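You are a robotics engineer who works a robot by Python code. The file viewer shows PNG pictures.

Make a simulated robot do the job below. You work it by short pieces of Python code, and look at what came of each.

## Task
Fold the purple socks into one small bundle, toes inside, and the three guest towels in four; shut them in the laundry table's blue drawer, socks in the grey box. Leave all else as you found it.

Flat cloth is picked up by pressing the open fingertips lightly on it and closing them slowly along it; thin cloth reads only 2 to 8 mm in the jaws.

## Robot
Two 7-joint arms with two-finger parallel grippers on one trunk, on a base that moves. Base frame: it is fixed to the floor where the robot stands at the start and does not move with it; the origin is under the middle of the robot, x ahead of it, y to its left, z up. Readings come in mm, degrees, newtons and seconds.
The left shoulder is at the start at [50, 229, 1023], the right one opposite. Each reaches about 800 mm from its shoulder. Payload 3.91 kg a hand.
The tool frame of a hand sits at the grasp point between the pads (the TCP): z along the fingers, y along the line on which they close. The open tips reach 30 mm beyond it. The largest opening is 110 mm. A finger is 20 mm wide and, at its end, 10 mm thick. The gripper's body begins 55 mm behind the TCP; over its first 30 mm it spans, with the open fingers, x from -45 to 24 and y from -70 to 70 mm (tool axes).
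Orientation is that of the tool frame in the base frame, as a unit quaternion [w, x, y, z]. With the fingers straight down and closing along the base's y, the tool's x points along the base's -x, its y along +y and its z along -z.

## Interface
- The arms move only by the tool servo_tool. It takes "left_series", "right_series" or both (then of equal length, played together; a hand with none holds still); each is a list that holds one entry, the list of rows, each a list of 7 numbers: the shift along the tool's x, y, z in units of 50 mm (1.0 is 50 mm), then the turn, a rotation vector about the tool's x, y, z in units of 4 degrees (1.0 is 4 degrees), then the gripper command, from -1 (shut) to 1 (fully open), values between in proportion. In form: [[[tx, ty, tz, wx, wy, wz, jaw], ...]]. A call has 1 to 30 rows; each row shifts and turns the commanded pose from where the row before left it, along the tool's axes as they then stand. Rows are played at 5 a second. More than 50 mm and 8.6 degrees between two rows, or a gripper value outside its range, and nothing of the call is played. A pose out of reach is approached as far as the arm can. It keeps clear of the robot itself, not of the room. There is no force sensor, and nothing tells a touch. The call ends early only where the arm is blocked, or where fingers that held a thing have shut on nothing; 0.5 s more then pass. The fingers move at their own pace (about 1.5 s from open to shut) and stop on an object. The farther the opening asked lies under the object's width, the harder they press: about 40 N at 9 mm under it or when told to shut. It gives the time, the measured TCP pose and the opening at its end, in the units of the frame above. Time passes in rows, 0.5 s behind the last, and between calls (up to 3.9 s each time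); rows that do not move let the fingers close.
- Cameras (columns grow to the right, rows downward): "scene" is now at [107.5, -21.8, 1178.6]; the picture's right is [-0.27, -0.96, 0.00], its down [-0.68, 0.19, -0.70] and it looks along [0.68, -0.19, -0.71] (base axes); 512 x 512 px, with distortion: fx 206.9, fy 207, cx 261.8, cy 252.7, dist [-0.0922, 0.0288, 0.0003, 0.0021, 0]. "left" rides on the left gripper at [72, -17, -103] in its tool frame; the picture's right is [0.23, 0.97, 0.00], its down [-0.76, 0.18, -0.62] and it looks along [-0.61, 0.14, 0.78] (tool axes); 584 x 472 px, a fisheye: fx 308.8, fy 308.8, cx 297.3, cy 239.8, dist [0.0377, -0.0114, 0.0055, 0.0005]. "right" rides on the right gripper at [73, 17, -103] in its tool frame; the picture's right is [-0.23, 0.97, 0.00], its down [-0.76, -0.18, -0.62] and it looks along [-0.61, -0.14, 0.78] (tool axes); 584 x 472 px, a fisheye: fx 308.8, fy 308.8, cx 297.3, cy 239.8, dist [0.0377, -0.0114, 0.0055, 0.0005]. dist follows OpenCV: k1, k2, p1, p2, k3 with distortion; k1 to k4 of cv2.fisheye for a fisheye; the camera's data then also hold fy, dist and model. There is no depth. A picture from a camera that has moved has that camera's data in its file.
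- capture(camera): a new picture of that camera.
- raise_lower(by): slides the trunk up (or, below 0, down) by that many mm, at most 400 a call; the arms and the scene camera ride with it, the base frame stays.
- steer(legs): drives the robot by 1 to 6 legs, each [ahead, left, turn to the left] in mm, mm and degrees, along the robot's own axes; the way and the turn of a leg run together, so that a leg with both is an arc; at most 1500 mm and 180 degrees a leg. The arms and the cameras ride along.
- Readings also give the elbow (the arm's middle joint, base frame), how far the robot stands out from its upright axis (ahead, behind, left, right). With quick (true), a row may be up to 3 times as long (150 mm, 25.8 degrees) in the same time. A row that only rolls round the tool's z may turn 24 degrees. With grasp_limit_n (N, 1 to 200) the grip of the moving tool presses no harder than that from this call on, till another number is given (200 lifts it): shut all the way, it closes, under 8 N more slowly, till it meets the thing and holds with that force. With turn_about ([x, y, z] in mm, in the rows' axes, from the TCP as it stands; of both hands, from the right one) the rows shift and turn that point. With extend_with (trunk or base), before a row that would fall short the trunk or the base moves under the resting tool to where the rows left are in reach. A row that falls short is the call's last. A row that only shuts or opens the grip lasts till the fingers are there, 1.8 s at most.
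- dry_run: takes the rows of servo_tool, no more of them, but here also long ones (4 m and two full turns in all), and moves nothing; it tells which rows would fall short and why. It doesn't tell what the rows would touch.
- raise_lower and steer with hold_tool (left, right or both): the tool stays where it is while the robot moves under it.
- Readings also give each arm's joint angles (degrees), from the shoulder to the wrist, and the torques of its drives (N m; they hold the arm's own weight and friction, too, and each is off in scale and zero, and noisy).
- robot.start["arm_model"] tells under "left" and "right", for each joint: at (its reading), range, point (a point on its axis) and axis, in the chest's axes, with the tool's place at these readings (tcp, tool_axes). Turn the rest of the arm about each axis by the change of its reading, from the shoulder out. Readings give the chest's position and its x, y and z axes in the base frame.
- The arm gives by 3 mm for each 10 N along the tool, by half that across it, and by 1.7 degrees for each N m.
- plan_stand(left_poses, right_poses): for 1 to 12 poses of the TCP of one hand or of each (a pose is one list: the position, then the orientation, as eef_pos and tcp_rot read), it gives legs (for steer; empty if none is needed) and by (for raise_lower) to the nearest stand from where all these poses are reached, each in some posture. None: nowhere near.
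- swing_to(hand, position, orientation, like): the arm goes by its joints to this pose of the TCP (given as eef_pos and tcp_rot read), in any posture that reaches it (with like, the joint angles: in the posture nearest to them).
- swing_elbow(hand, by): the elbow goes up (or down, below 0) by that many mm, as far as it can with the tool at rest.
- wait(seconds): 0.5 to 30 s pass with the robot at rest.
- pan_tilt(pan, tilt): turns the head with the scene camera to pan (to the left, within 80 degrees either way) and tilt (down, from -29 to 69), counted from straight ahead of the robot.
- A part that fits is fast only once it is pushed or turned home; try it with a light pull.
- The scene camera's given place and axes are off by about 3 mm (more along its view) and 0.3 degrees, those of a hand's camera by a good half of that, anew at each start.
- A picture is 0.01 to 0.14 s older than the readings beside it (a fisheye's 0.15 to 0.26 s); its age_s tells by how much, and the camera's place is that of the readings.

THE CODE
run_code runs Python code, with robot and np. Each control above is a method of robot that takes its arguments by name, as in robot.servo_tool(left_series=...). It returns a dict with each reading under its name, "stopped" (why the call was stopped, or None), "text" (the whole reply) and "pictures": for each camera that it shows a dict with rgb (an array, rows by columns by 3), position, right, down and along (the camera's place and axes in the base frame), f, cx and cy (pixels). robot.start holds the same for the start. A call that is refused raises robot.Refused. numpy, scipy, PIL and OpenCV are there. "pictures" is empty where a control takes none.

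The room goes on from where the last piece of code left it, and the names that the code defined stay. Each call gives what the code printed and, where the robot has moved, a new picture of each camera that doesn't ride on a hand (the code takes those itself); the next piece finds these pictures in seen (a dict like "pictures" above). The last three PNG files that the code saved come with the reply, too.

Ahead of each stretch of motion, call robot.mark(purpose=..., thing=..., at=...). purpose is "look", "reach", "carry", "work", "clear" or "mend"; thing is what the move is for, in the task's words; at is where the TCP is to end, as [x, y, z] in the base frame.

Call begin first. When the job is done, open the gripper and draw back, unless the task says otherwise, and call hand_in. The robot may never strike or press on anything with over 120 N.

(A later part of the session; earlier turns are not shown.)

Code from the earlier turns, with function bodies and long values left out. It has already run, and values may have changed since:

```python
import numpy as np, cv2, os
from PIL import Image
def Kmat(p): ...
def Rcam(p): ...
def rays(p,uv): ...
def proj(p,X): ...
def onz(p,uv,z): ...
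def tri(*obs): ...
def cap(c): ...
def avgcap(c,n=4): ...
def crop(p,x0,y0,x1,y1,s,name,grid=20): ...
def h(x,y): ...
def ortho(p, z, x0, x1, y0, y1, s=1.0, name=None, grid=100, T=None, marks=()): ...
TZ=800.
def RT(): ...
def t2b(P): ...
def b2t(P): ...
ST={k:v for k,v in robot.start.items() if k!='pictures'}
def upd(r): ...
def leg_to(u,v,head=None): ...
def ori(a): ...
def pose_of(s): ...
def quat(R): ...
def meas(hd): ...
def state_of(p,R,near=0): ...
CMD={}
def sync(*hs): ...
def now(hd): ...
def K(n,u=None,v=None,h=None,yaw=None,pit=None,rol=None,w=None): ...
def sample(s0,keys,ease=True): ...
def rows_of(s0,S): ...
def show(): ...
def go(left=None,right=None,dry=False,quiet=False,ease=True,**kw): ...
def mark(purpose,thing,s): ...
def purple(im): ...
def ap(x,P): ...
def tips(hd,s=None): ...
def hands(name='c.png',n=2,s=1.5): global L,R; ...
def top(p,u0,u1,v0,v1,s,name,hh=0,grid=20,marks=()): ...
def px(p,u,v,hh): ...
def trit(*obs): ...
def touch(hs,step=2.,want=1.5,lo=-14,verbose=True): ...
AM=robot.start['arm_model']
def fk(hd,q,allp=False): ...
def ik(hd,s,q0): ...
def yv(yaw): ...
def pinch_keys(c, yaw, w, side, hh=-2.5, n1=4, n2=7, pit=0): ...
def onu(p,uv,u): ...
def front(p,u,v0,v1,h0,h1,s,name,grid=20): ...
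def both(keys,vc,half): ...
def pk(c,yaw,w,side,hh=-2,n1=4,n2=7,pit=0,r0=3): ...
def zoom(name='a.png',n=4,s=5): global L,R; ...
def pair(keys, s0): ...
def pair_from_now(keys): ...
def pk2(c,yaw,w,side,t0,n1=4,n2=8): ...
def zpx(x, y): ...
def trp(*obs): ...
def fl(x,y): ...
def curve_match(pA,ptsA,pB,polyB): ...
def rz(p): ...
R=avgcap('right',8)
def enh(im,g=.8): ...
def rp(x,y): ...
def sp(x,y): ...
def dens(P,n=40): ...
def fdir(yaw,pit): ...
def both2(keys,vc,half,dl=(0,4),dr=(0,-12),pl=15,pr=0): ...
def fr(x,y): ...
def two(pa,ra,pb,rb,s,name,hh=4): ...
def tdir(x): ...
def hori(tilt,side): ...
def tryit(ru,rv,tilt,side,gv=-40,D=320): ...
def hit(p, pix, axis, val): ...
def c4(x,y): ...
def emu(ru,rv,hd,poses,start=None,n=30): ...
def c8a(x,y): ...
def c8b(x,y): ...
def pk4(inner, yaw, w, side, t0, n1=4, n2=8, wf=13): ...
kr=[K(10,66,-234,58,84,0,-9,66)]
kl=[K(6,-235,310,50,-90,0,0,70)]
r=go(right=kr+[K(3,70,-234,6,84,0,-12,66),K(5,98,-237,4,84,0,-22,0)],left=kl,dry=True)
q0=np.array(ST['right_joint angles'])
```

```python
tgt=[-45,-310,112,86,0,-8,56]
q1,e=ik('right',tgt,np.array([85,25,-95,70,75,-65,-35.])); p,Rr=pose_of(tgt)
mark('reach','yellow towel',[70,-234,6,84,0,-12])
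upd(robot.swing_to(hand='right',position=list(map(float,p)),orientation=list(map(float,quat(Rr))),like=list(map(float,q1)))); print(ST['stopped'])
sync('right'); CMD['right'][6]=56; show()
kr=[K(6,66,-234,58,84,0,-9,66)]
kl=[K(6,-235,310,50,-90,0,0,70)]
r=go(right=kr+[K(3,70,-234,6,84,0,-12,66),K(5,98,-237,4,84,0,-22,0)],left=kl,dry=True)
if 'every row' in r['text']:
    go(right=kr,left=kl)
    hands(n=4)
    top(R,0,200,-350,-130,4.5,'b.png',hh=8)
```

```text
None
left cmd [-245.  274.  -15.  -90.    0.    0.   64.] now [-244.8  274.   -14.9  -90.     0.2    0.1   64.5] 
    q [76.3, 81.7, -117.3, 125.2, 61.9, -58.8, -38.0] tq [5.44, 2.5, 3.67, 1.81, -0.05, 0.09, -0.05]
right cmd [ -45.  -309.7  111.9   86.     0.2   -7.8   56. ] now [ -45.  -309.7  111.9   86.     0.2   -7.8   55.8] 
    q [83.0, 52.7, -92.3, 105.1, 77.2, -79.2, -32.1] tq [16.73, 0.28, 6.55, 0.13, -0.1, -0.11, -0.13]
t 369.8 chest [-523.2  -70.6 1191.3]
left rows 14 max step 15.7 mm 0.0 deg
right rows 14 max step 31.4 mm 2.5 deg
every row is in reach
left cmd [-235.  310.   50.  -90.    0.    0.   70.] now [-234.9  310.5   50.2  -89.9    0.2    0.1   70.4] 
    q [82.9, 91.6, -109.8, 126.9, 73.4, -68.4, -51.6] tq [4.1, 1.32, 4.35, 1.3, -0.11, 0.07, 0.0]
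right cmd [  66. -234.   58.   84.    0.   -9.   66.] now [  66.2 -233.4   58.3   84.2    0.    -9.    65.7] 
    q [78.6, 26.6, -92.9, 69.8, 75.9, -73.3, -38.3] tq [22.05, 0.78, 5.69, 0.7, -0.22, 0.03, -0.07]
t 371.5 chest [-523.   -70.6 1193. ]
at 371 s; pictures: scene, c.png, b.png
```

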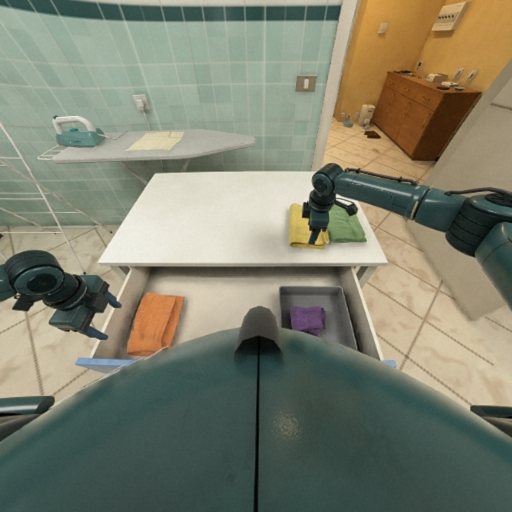

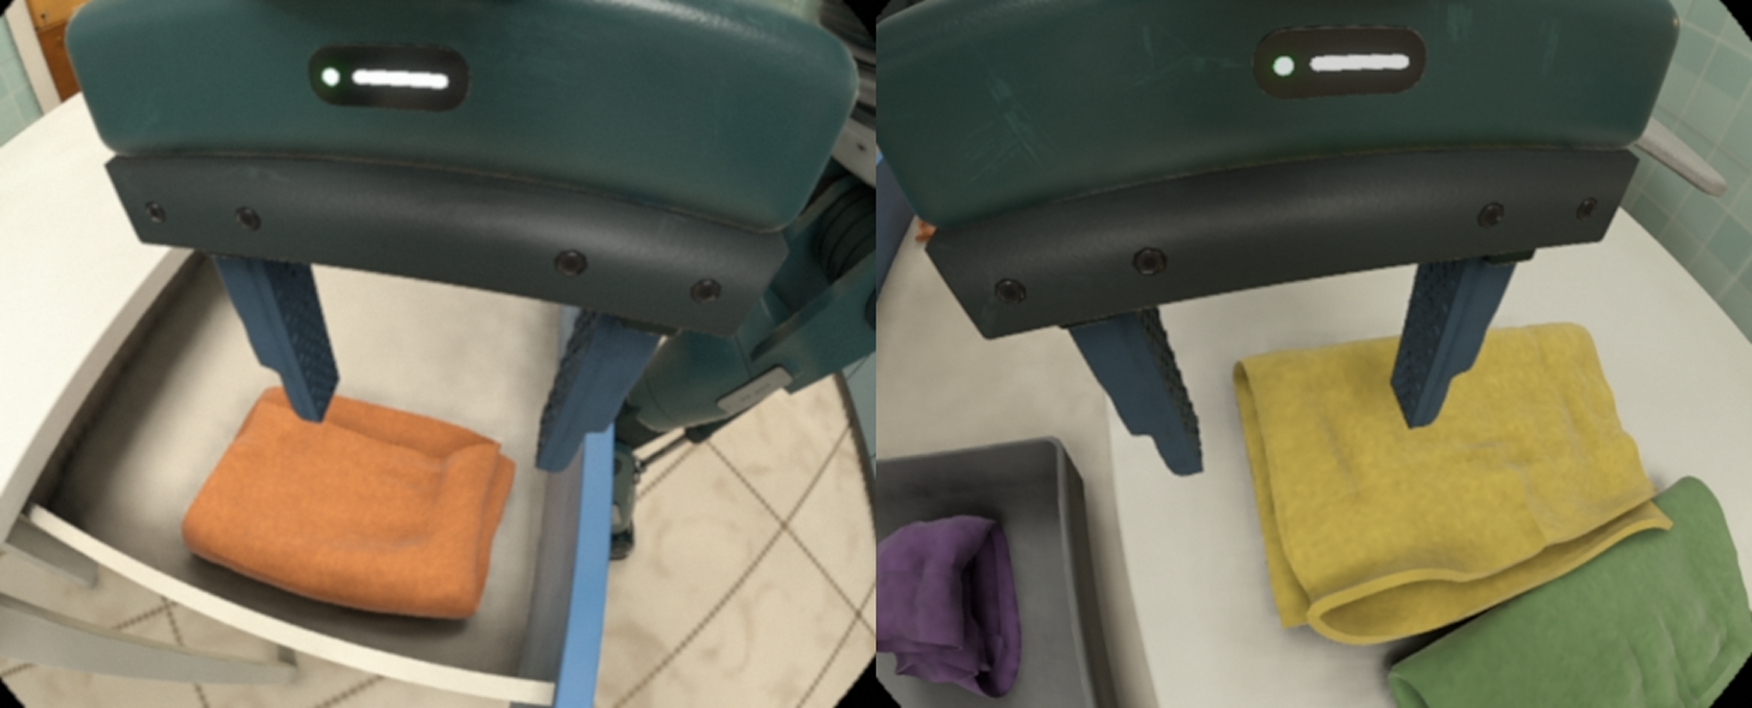

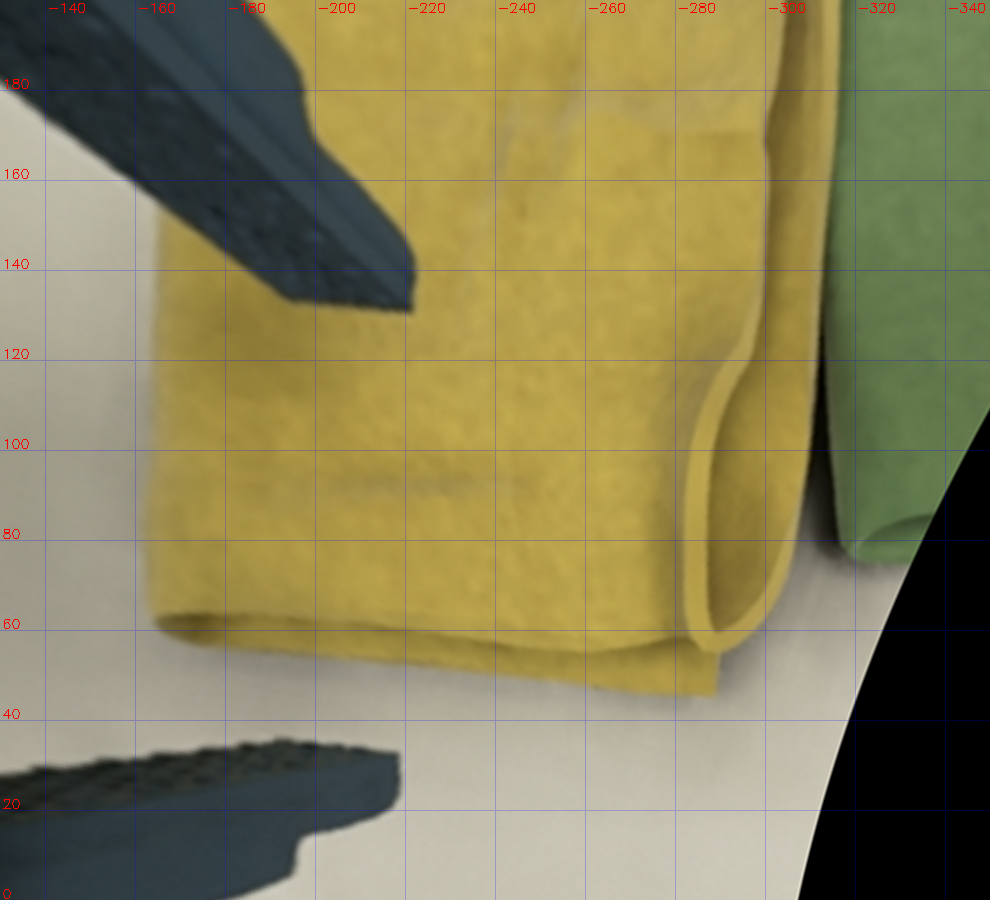

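```python
kr=pk4((101,-240),84,62,-1,0.8)
r=go(right=kr,dry=True)
if 'every row' in r['text']:
    mark('reach','yellow towel',[95,-240,3,84,0,-22])
    go(right=kr,grasp_limit_n=200)
    zoom('a.png')
    w=now('right')[6]
    if w>5.5:
        mark('carry','yellow towel into the drawer',[92,-215,110,88,0,-20])
        go(right=[K(3,94,-236,35),K(4,92,-215,110,88,0,-20)])
    hands(n=3); S=avgcap('scene',3)
    crop(S,240,160,390,280,7,'b.png')
```

```text
right rows 14 max step 17.8 mm 1.6 deg
every row is in reach
left cmd [-235.  310.   50.  -90.    0.    0.   70.] now [-235.5  310.6   49.9  -89.9    0.2    0.1   70.4] 
    q [82.8, 91.6, -109.9, 126.8, 73.3, -68.3, -51.6] tq [4.98, 1.83, 4.48, 1.41, -0.08, 0.02, -0.09]
right cmd [  95.  -239.4    2.2   84.     0.   -22.     0. ] now [  95.6 -239.3    7.1   83.9   -0.3  -22.5    9.3] 
    q [73.6, 26.2, -97.5, 69.6, 60.0, -58.9, -29.2] tq [16.95, -0.89, 3.67, 0.14, 0.09, 0.05, -0.13]
t 374.6 chest [-523.8  -70.5 1193.1]
left cmd [-235.  310.   50.  -90.    0.    0.   70.] now [-234.7  310.4   49.9  -89.9    0.3    0.    70.4] 
    q [82.8, 91.6, -109.9, 126.8, 73.3, -68.2, -51.6] tq [4.14, 1.42, 4.7, 1.43, -0.01, -0.01, -0.13]
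right cmd [  92. -215.  110.   88.    0.  -20.    0.] now [  92.1 -215.   110.2   87.8   -0.3  -20.1    8.1] 
    q [83.4, 27.4, -93.7, 76.6, 68.9, -70.5, -34.1] tq [22.02, 0.63, 6.44, 0.63, -0.27, 0.11, -0.23]
t 376.5 chest [-523.1  -70.7 1193.6]
at 377 s; pictures: scene, a.png, c.png, b.png
```

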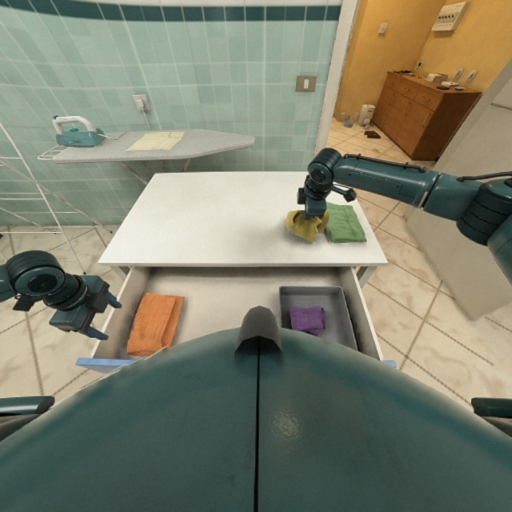

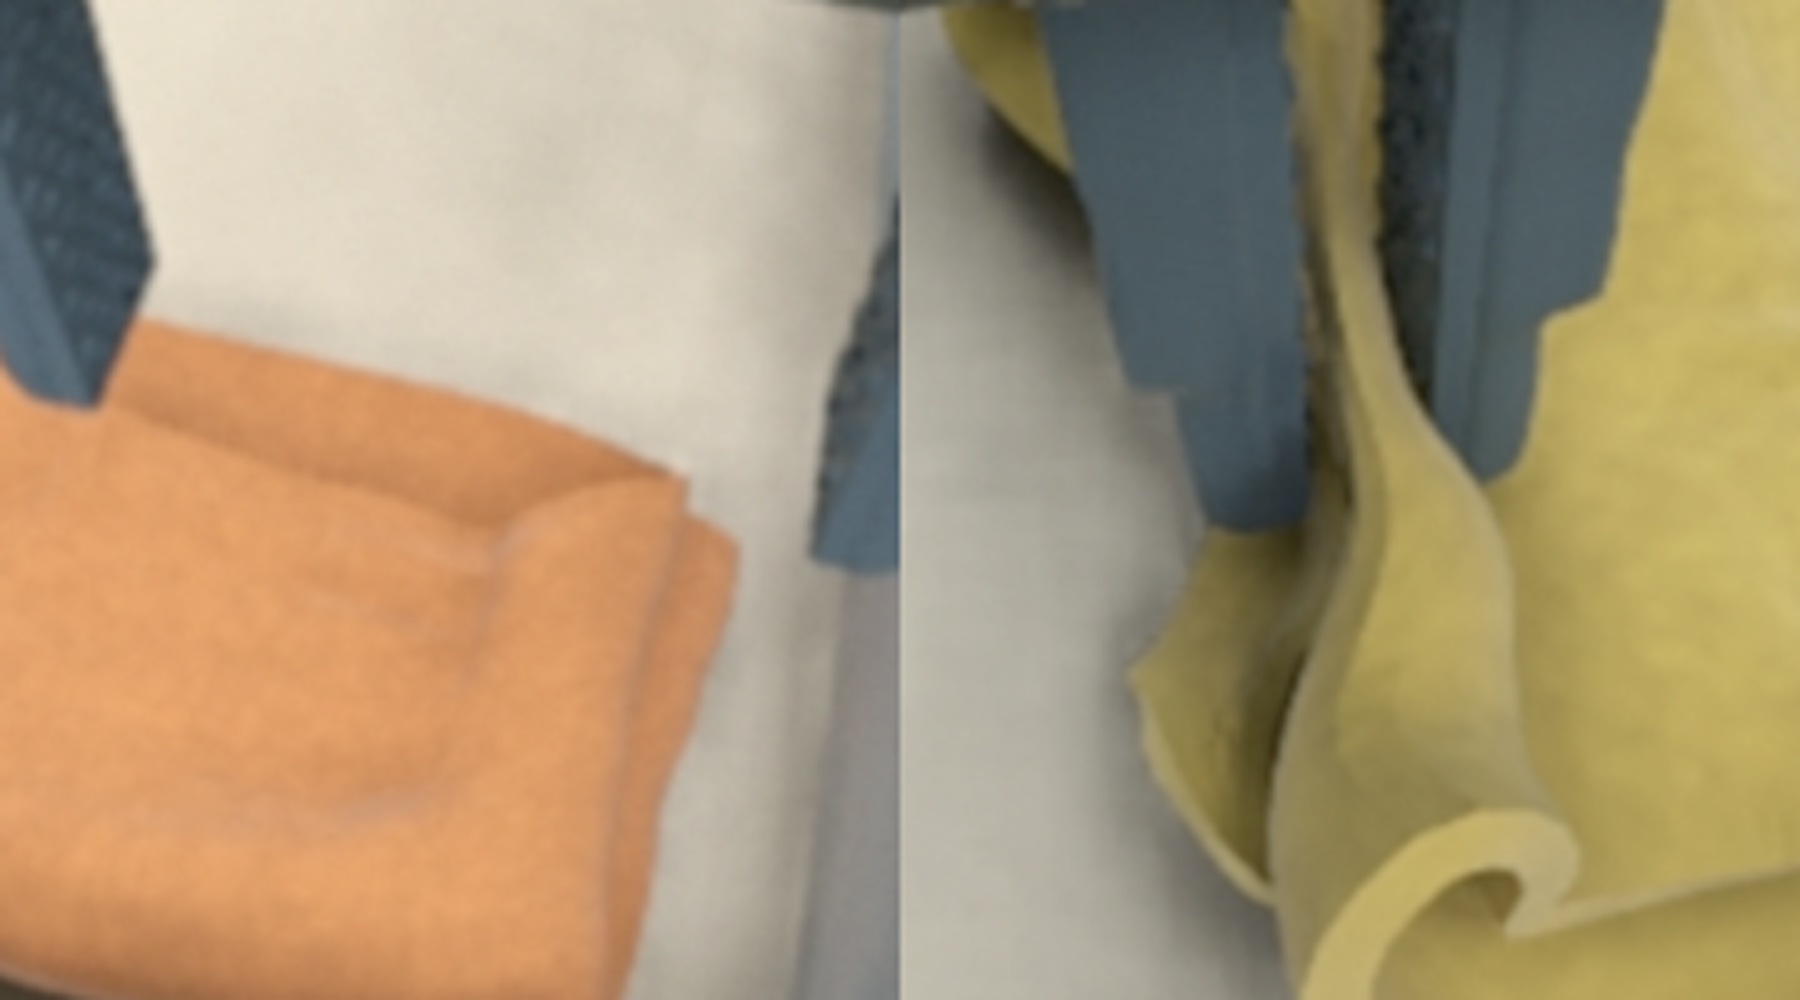

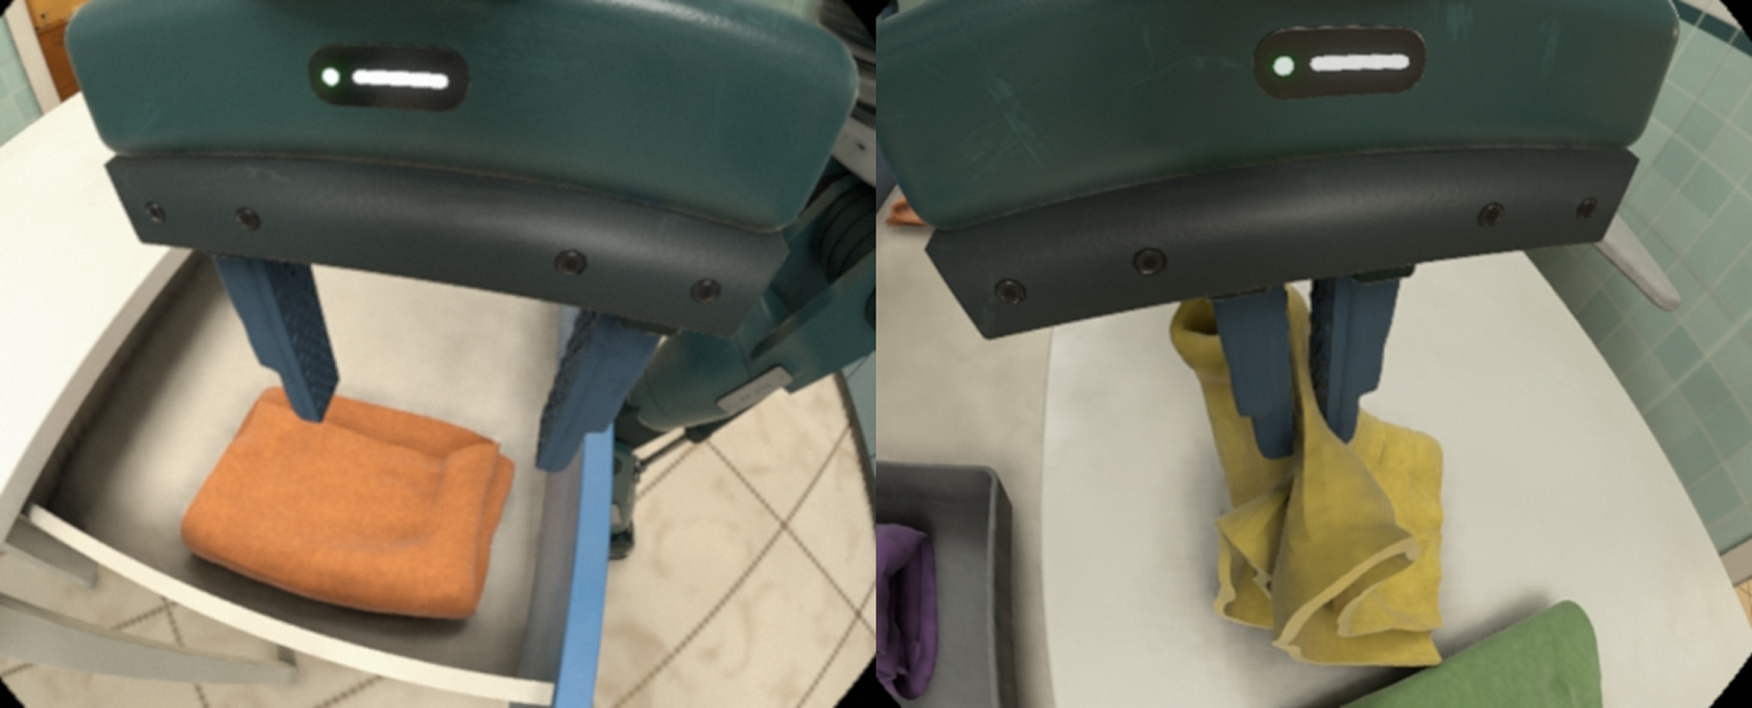

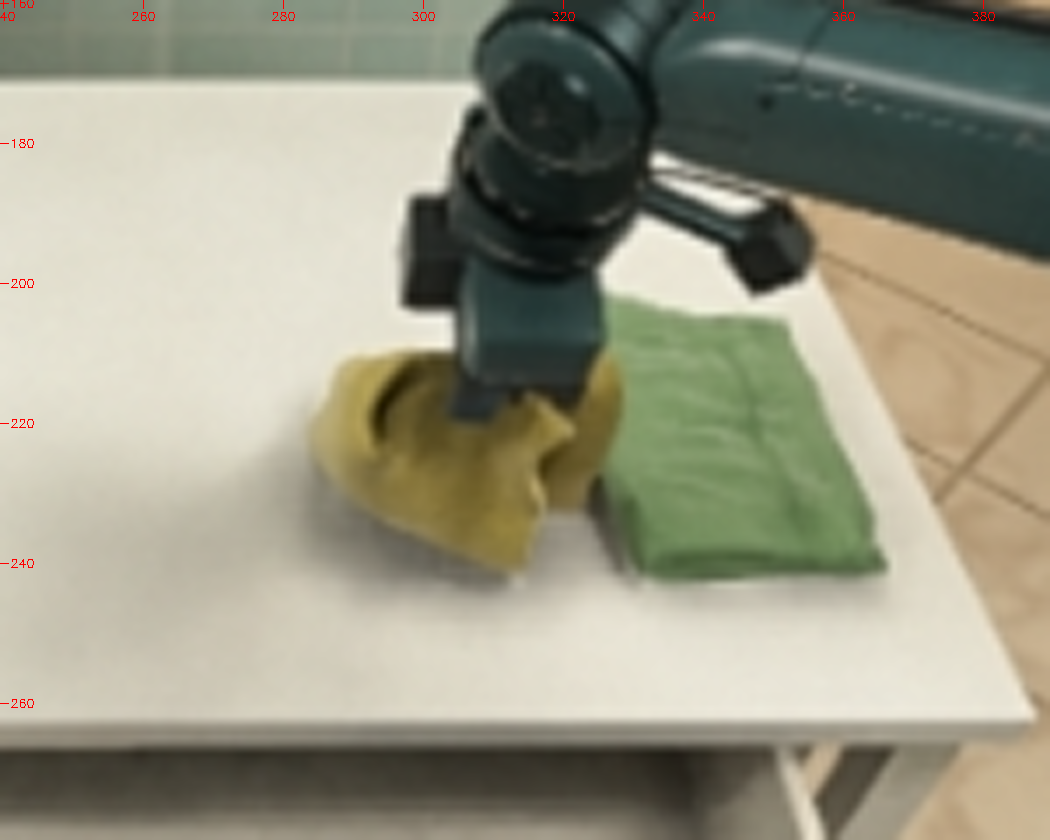

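```python
R=avgcap('right',8); S=avgcap('scene',8)
a=cv2.resize(np.ascontiguousarray(R['rgb'][::-1,::-1][180:460,180:400]),None,fx=4,fy=4,interpolation=cv2.INTER_CUBIC)
Image.fromarray(enh(a)).save('a.png')
c=cv2.resize(np.ascontiguousarray(S['rgb'][200:250,275:340]),None,fx=16,fy=16,interpolation=cv2.INTER_CUBIC)
Image.fromarray(enh(c)).save('b.png')
for a_ in ((1218,520),(1220,612),(1275,645),(1418,550),(1440,662)):
    for b_ in ((321,221),(314.5,241),(315,216),(323,232)):
        X,e=trp((R,fr(*a_)),(S,b_))
        if e[0]<6: print(a_,b_,X,e)
```

```text
(1218, 520) (321, 221) [  52.1 -249.7  130.4] [0.7 0.7]
(1220, 612) (314.5, 241) [  72.4 -255.6   20.4] [1.7 1.7]
(1220, 612) (323, 232) [  57.6 -266.    81. ] [1.6 1.6]
(1275, 645) (314.5, 241) [ 106.8 -271.2  -18. ] [4.4 4.4]
(1275, 645) (323, 232) [  80.9 -277.5   56.9] [0.1 0.1]
(1418, 550) (315, 216) [ 141.8 -257.    75.4] [0.1 0.1]
at 377 s; pictures: a.png, b.png
```

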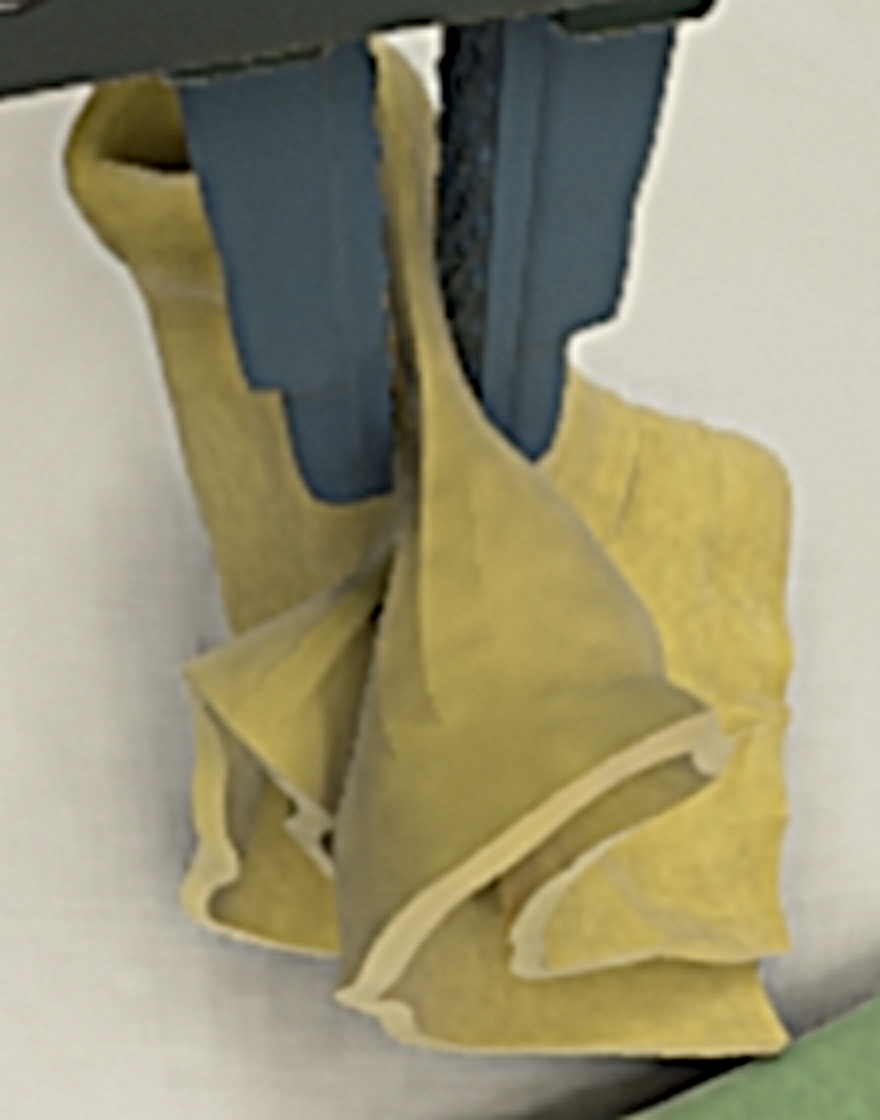

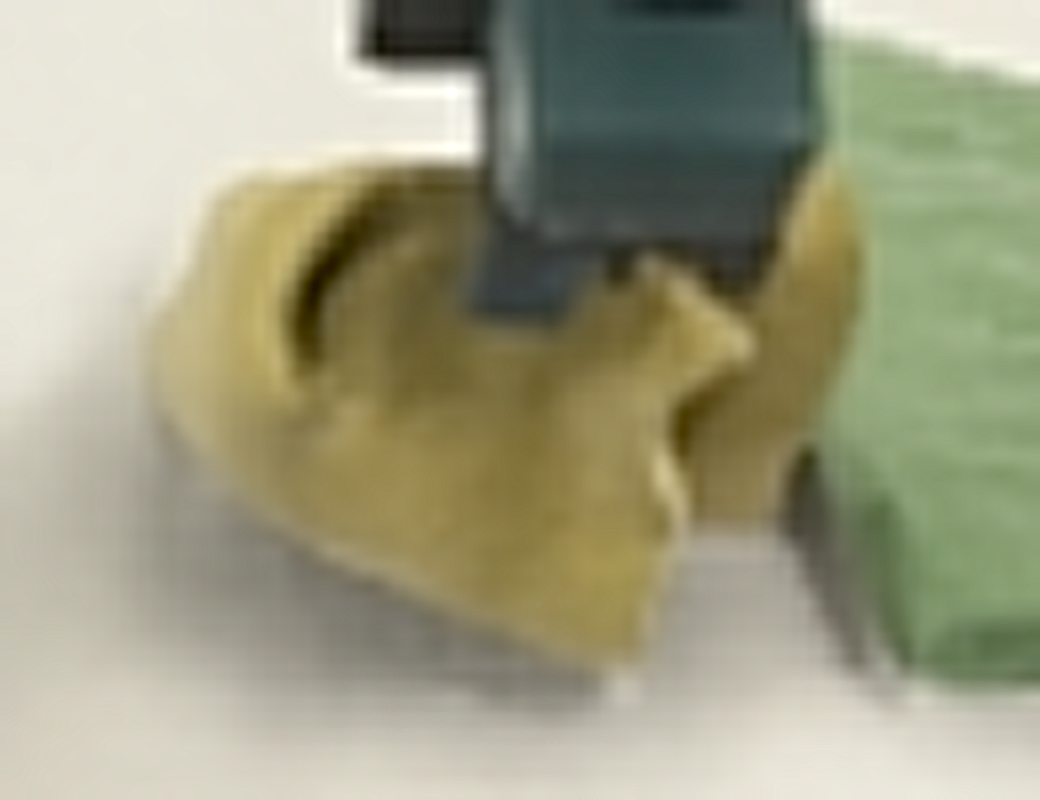

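```python
for pt in (0,6,12):
    kr=[K(4,80,-160,202,90,0,-22),K(9,-58,106,198,90,pt,-24)]
    rest=[K(4,-70,106,80),K(3,-108,106,27,90,pt,-22),K(3,-190,106,-42,90,pt,-14),K(2,-228,106,-92,90,pt,-5),K(2,-252,106,-93,90,pt,-2),K(2,-245,100,-15,90,pt,0)]
    r=go(right=kr+rest,dry=True) if False else robot.dry_run(right_series=[rows_of(CMD['right'],sample(CMD['right'],kr+rest)).tolist()])
    print(pt,r['text'])
    if 'every row' in r['text']: break
```

```text
0 every row is in reach
at 377 s; pictures: scene
```

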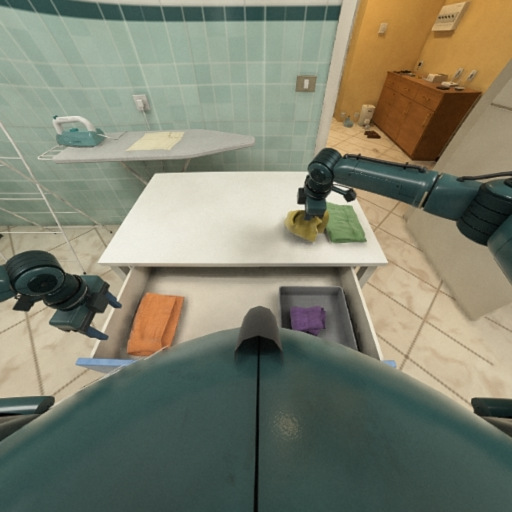

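```python
mark('carry','yellow towel into the drawer',[-58,106,198,90,0,-24])
go(right=kr)
S=avgcap('scene',2); hands(n=2); S=avgcap('scene',2)
crop(S,120,170,290,340,6,'a.png')
```

```text
left cmd [-235.  310.   50.  -90.    0.    0.   70.] now [-234.7  310.2   49.7  -89.9    0.3    0.    70.4] 
    q [82.8, 91.5, -110.0, 126.8, 73.3, -68.2, -51.5] tq [5.05, 2.28, 4.62, 1.59, -0.03, -0.08, -0.08]
right cmd [-58. 106. 198.  90.   0. -24.   0.] now [-58.4 106.7 196.7  89.9  -0.1 -24.    8.1] 
    q [92.1, -16.6, -91.4, 70.7, 68.6, -87.9, -1.9] tq [18.75, 0.78, 6.19, -0.13, -0.45, -0.09, -0.23]
t 379.9 chest [-523.   -70.7 1193.6]
at 382 s; pictures: scene, c.png, a.png
```

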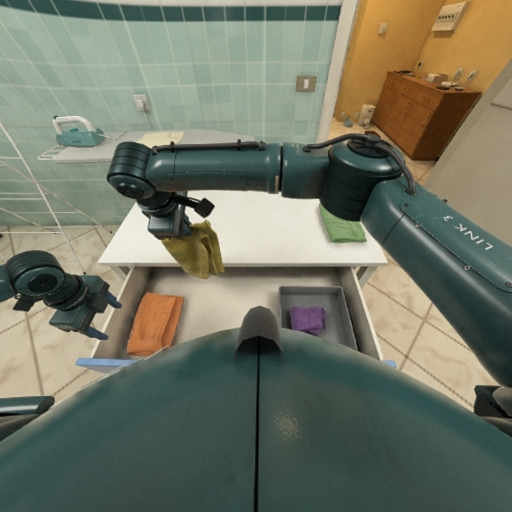

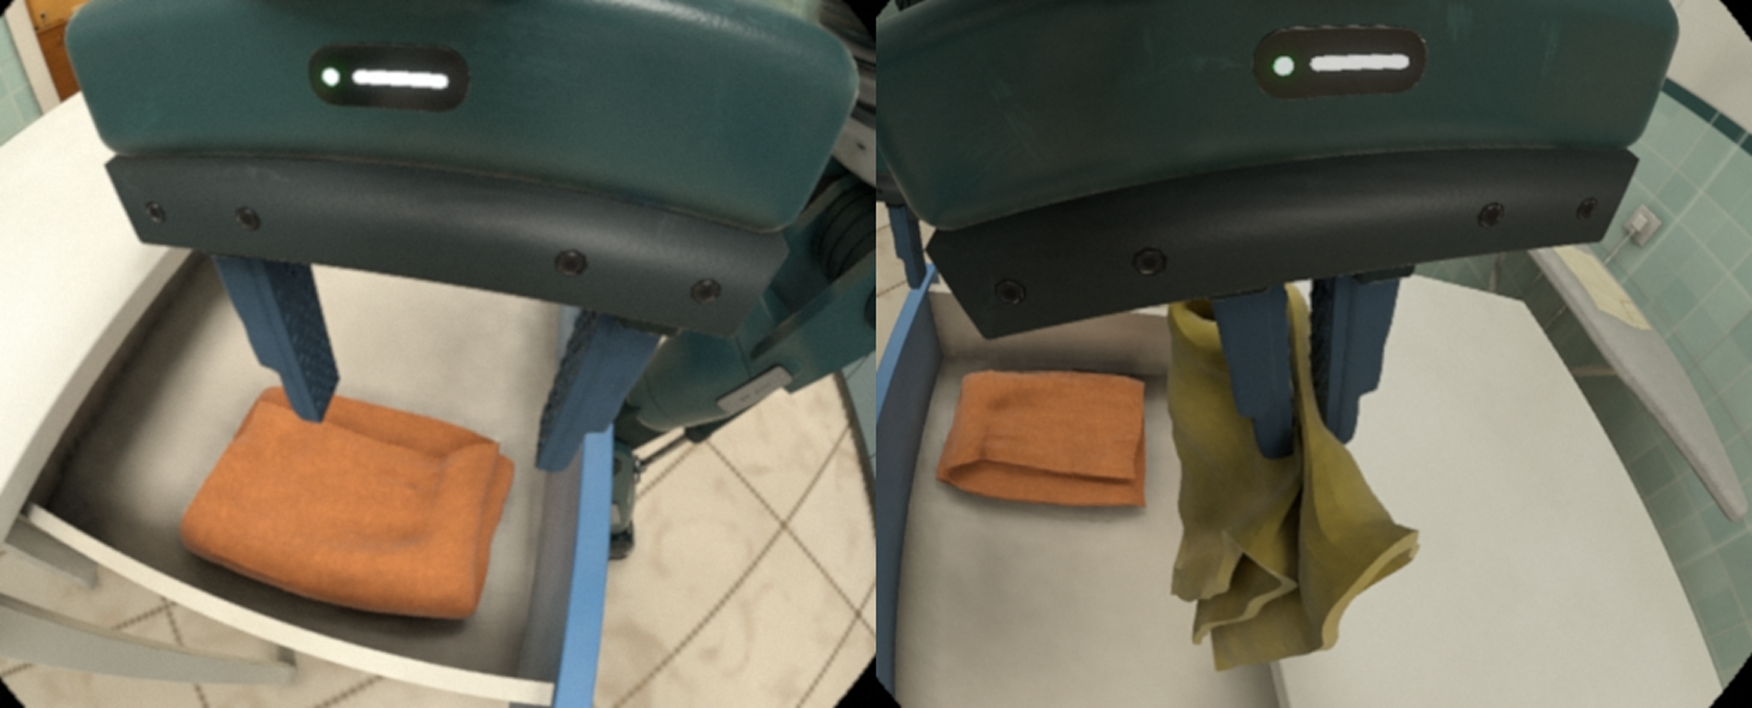

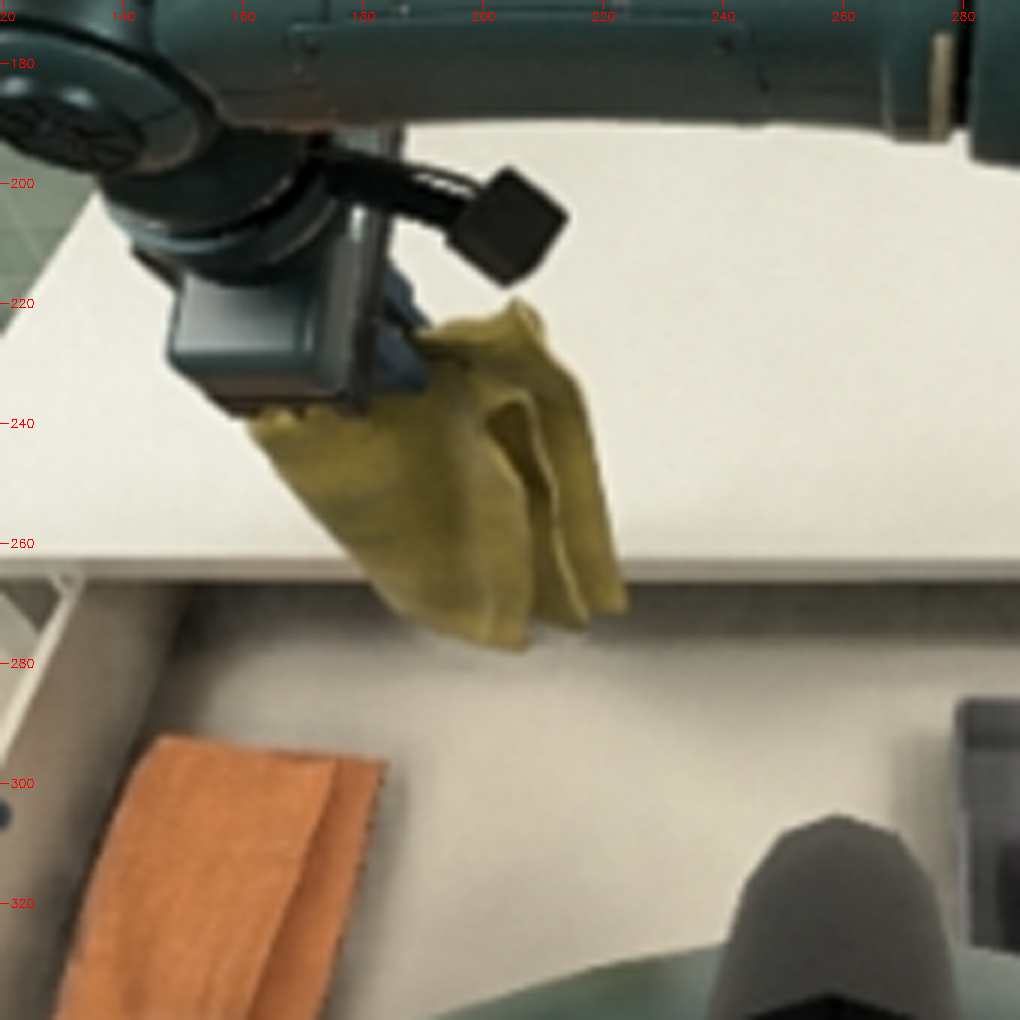

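```python
kr=[K(5,-66,108,84,90,0,-24),K(3,-108,109,30,90,0,-22),K(4,-190,110,-40,90,0,-14)]
r=go(right=kr+[K(3,-230,110,-92,90,0,-5),K(3,-254,110,-93,90,0,-2)],dry=True)
if 'every row' in r['text']:
    mark('carry','yellow towel into the drawer',[-230,110,-92,90,0,-5])
    go(right=kr)
    hands(n=2); S=avgcap('scene',3)
    crop(S,110,230,280,400,6,'a.png')
    top(R,-320,0,-10,240,3,'b.png',hh=-122)
```

```text
right rows 18 max step 27.3 mm 3.5 deg
every row is in reach
left cmd [-235.  310.   50.  -90.    0.    0.   70.] now [-234.8  310.3   49.9  -89.9    0.3    0.    70.4] 
    q [82.9, 91.6, -109.8, 126.9, 73.4, -68.4, -51.6] tq [4.21, 1.83, 4.67, 1.26, -0.02, 0.05, -0.05]
right cmd [-190.  110.  -40.   90.    0.  -14.    0.] now [-189.5  110.   -41.9   90.1   -0.1  -14.3    8.1] 
    q [65.7, -20.6, -111.1, 71.4, 56.8, -75.1, 13.2] tq [13.92, -5.56, 5.29, 1.54, -0.13, -0.17, -0.18]
t 384.6 chest [-523.1  -70.6 1192.4]
at 385 s; pictures: scene, c.png, a.png, b.png
```

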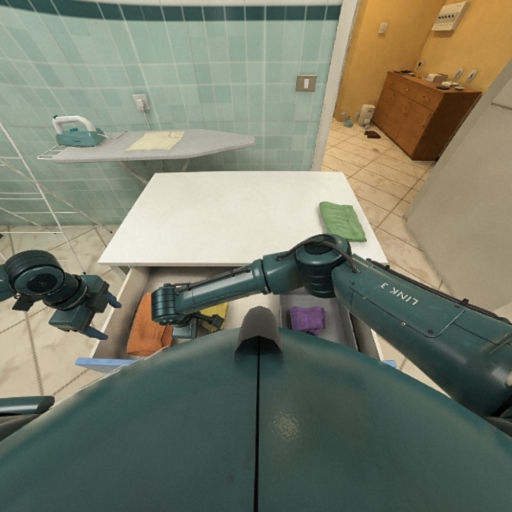

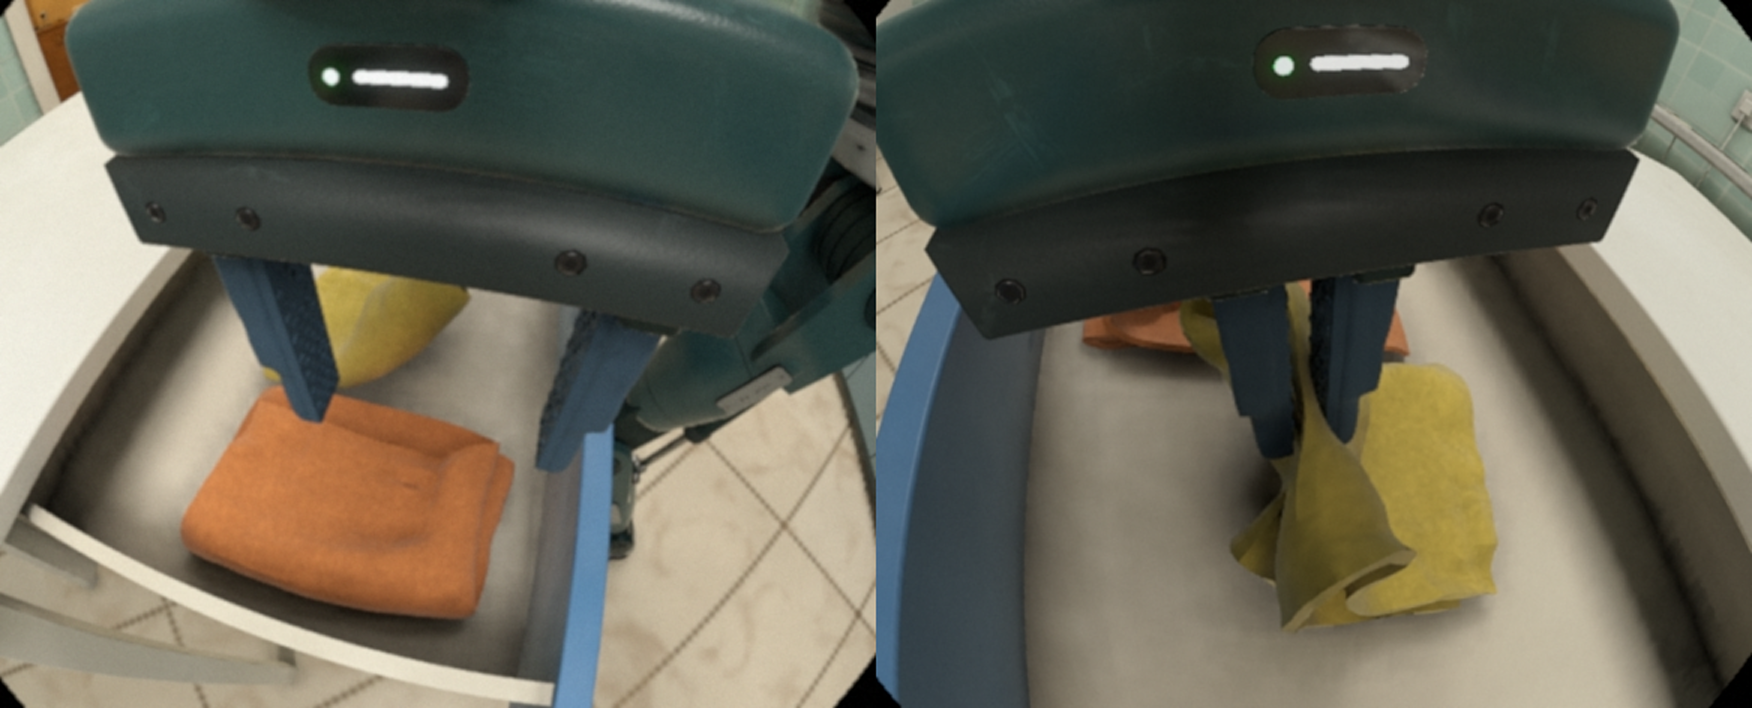

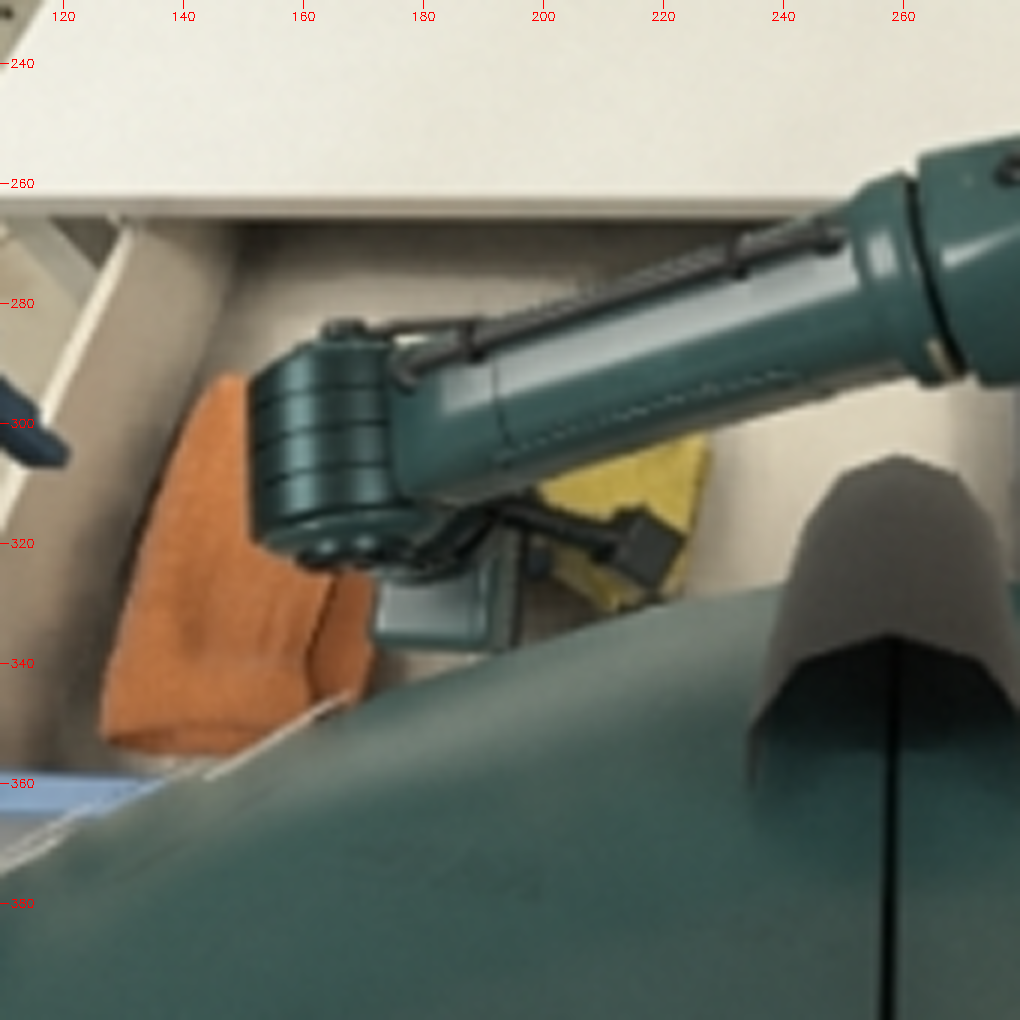

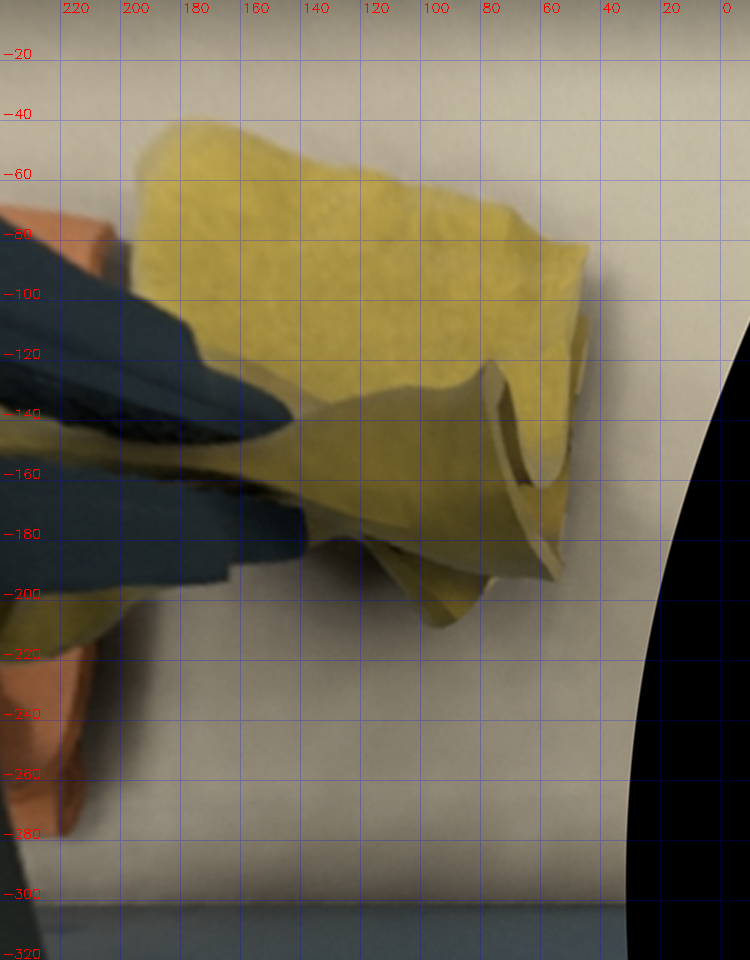

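```python
kr=[K(4,-231,110,-91,90,0,-5),K(4,-254,110,-92,90,0,-2,58),K(4,-250,100,-15,90,0,0,62)]
r=go(right=kr,dry=True)
if 'every row' in r['text']:
    mark('carry','yellow towel into the drawer',[-231,110,-91,90,0,-5])
    go(right=kr[:1],quiet=True)
    mark('clear','yellow towel',[-250,100,-15,90,0,0])
    go(right=kr[1:])
    hands(n=3)
    top(R,-320,0,-10,240,3,'b.png',hh=-118)
```

```text
right rows 12 max step 26.3 mm 2.7 deg
every row is in reach
left cmd [-235.  310.   50.  -90.    0.    0.   70.] now [-234.8  310.3   50.   -89.9    0.3    0.    70.4] 
    q [82.9, 91.6, -109.9, 126.9, 73.4, -68.4, -51.6] tq [5.12, 2.02, 4.5, 1.44, -0.08, 0.07, -0.07]
right cmd [-250.  100.  -15.   90.    0.    0.   62.] now [-249.2   99.8  -16.2   89.9    0.1   -0.1   61.7] 
    q [62.8, -16.1, -102.2, 79.4, 64.7, -81.7, 10.4] tq [13.12, -5.76, 5.29, 3.07, -0.08, -0.26, -0.06]
t 388.2 chest [-523.1  -70.6 1192.8]
at 388 s; pictures: scene, c.png, b.png
```

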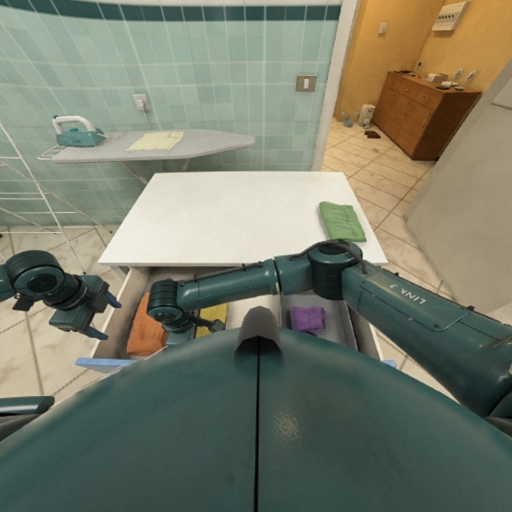

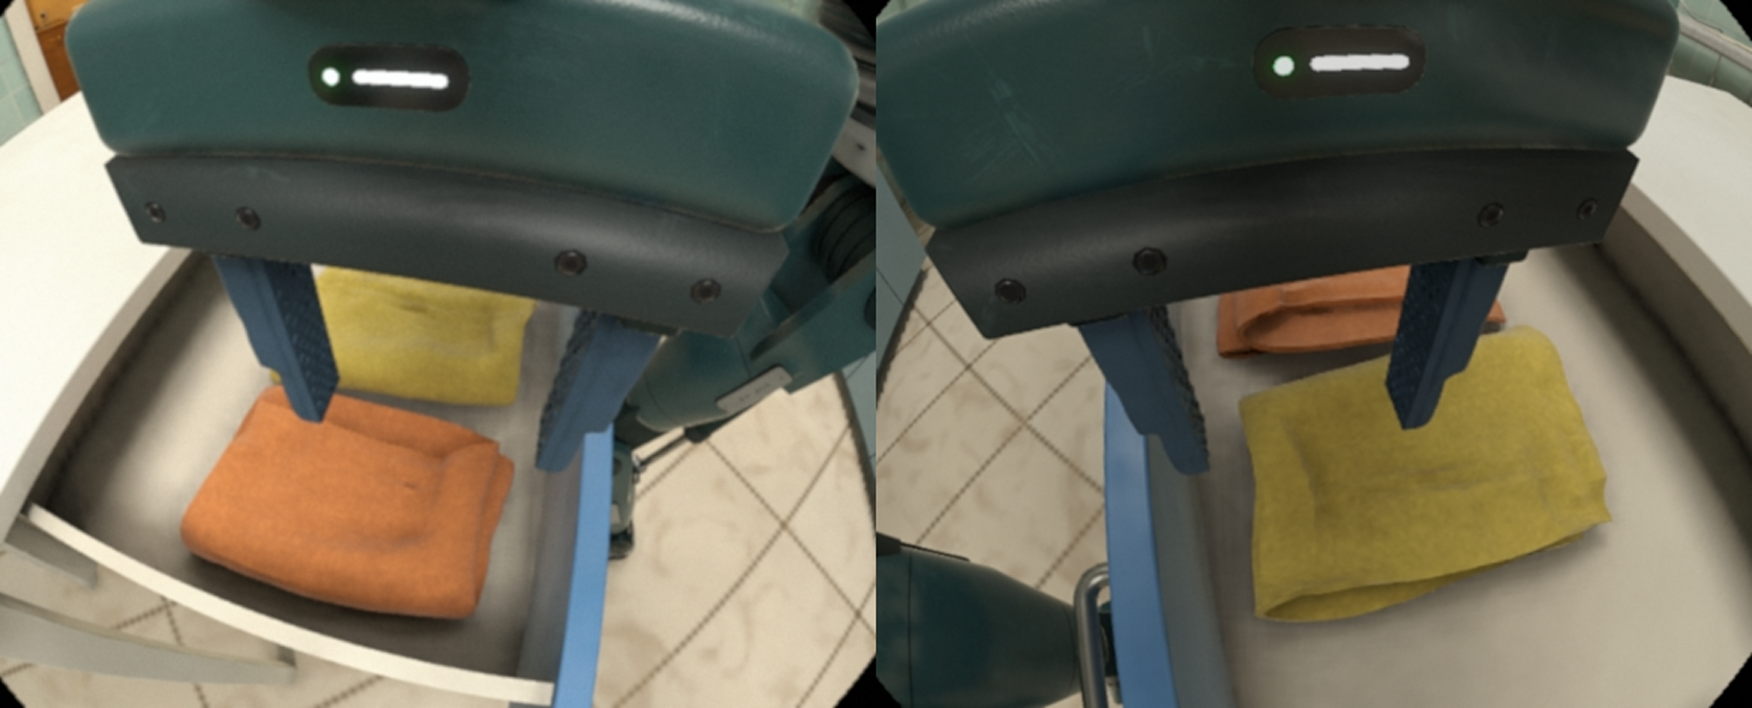

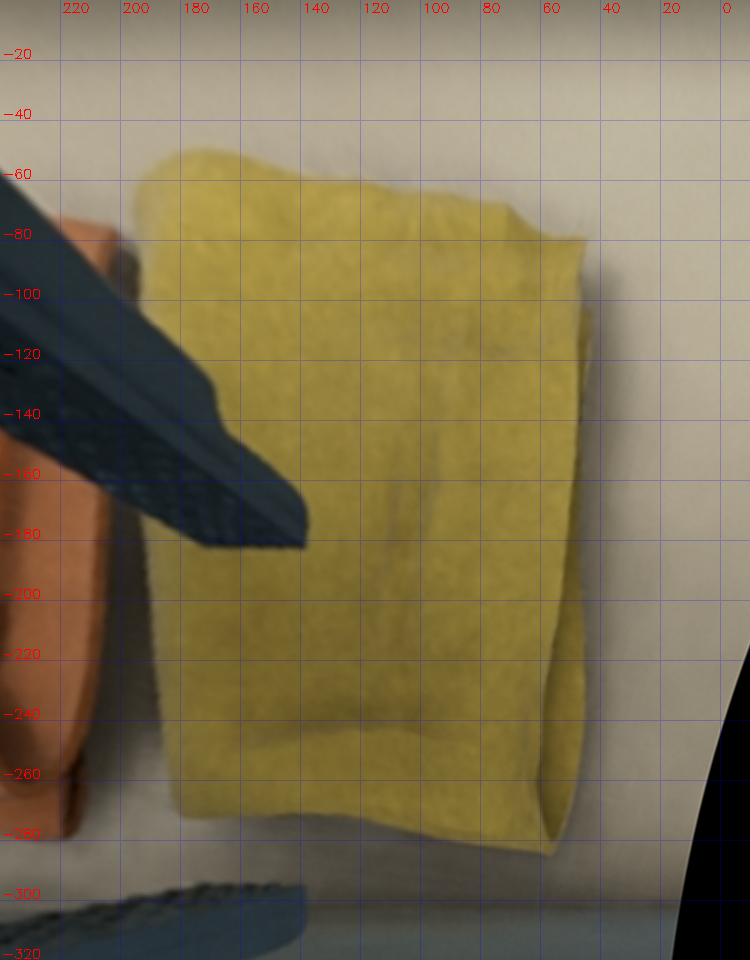

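```python
kr=[K(4,-190,10,45,90,0,-2,64),K(13,92,-385,58,90,0,-10,66)]
r=go(right=kr+[K(3,98,-385,6,90,0,-12,66),K(5,124,-385,3,90,0,-22,0)],dry=True)
if 'every row' in r['text']:
    mark('reach','green towel',[98,-385,6,90,0,-12])
    go(right=kr)
    hands(n=4); S=avgcap('scene',4)
    top(R,20,220,-500,-280,4.5,'b.png',hh=8)
    crop(S,110,260,360,380,6,'a.png')
```

```text
right rows 25 max step 49.1 mm 2.5 deg
every row is in reach
left cmd [-235.  310.   50.  -90.    0.    0.   70.] now [-234.8  310.3   50.   -89.9    0.2    0.1   70.4] 
    q [82.8, 91.6, -109.9, 126.9, 73.4, -68.3, -51.6] tq [4.44, 1.71, 4.58, 1.57, -0.01, 0.02, -0.09]
right cmd [  92. -385.   58.   90.    0.  -10.   66.] now [  92.  -384.9   59.2   90.3   -0.   -10.3   64.8] 
    q [77.6, 39.1, -90.4, 61.2, 81.3, -68.7, -66.5] tq [21.35, 1.78, 5.5, 0.57, -0.2, 0.09, -0.06]
t 392.0 chest [-523.1  -70.7 1193. ]
at 392 s; pictures: scene, c.png, b.png, a.png
```

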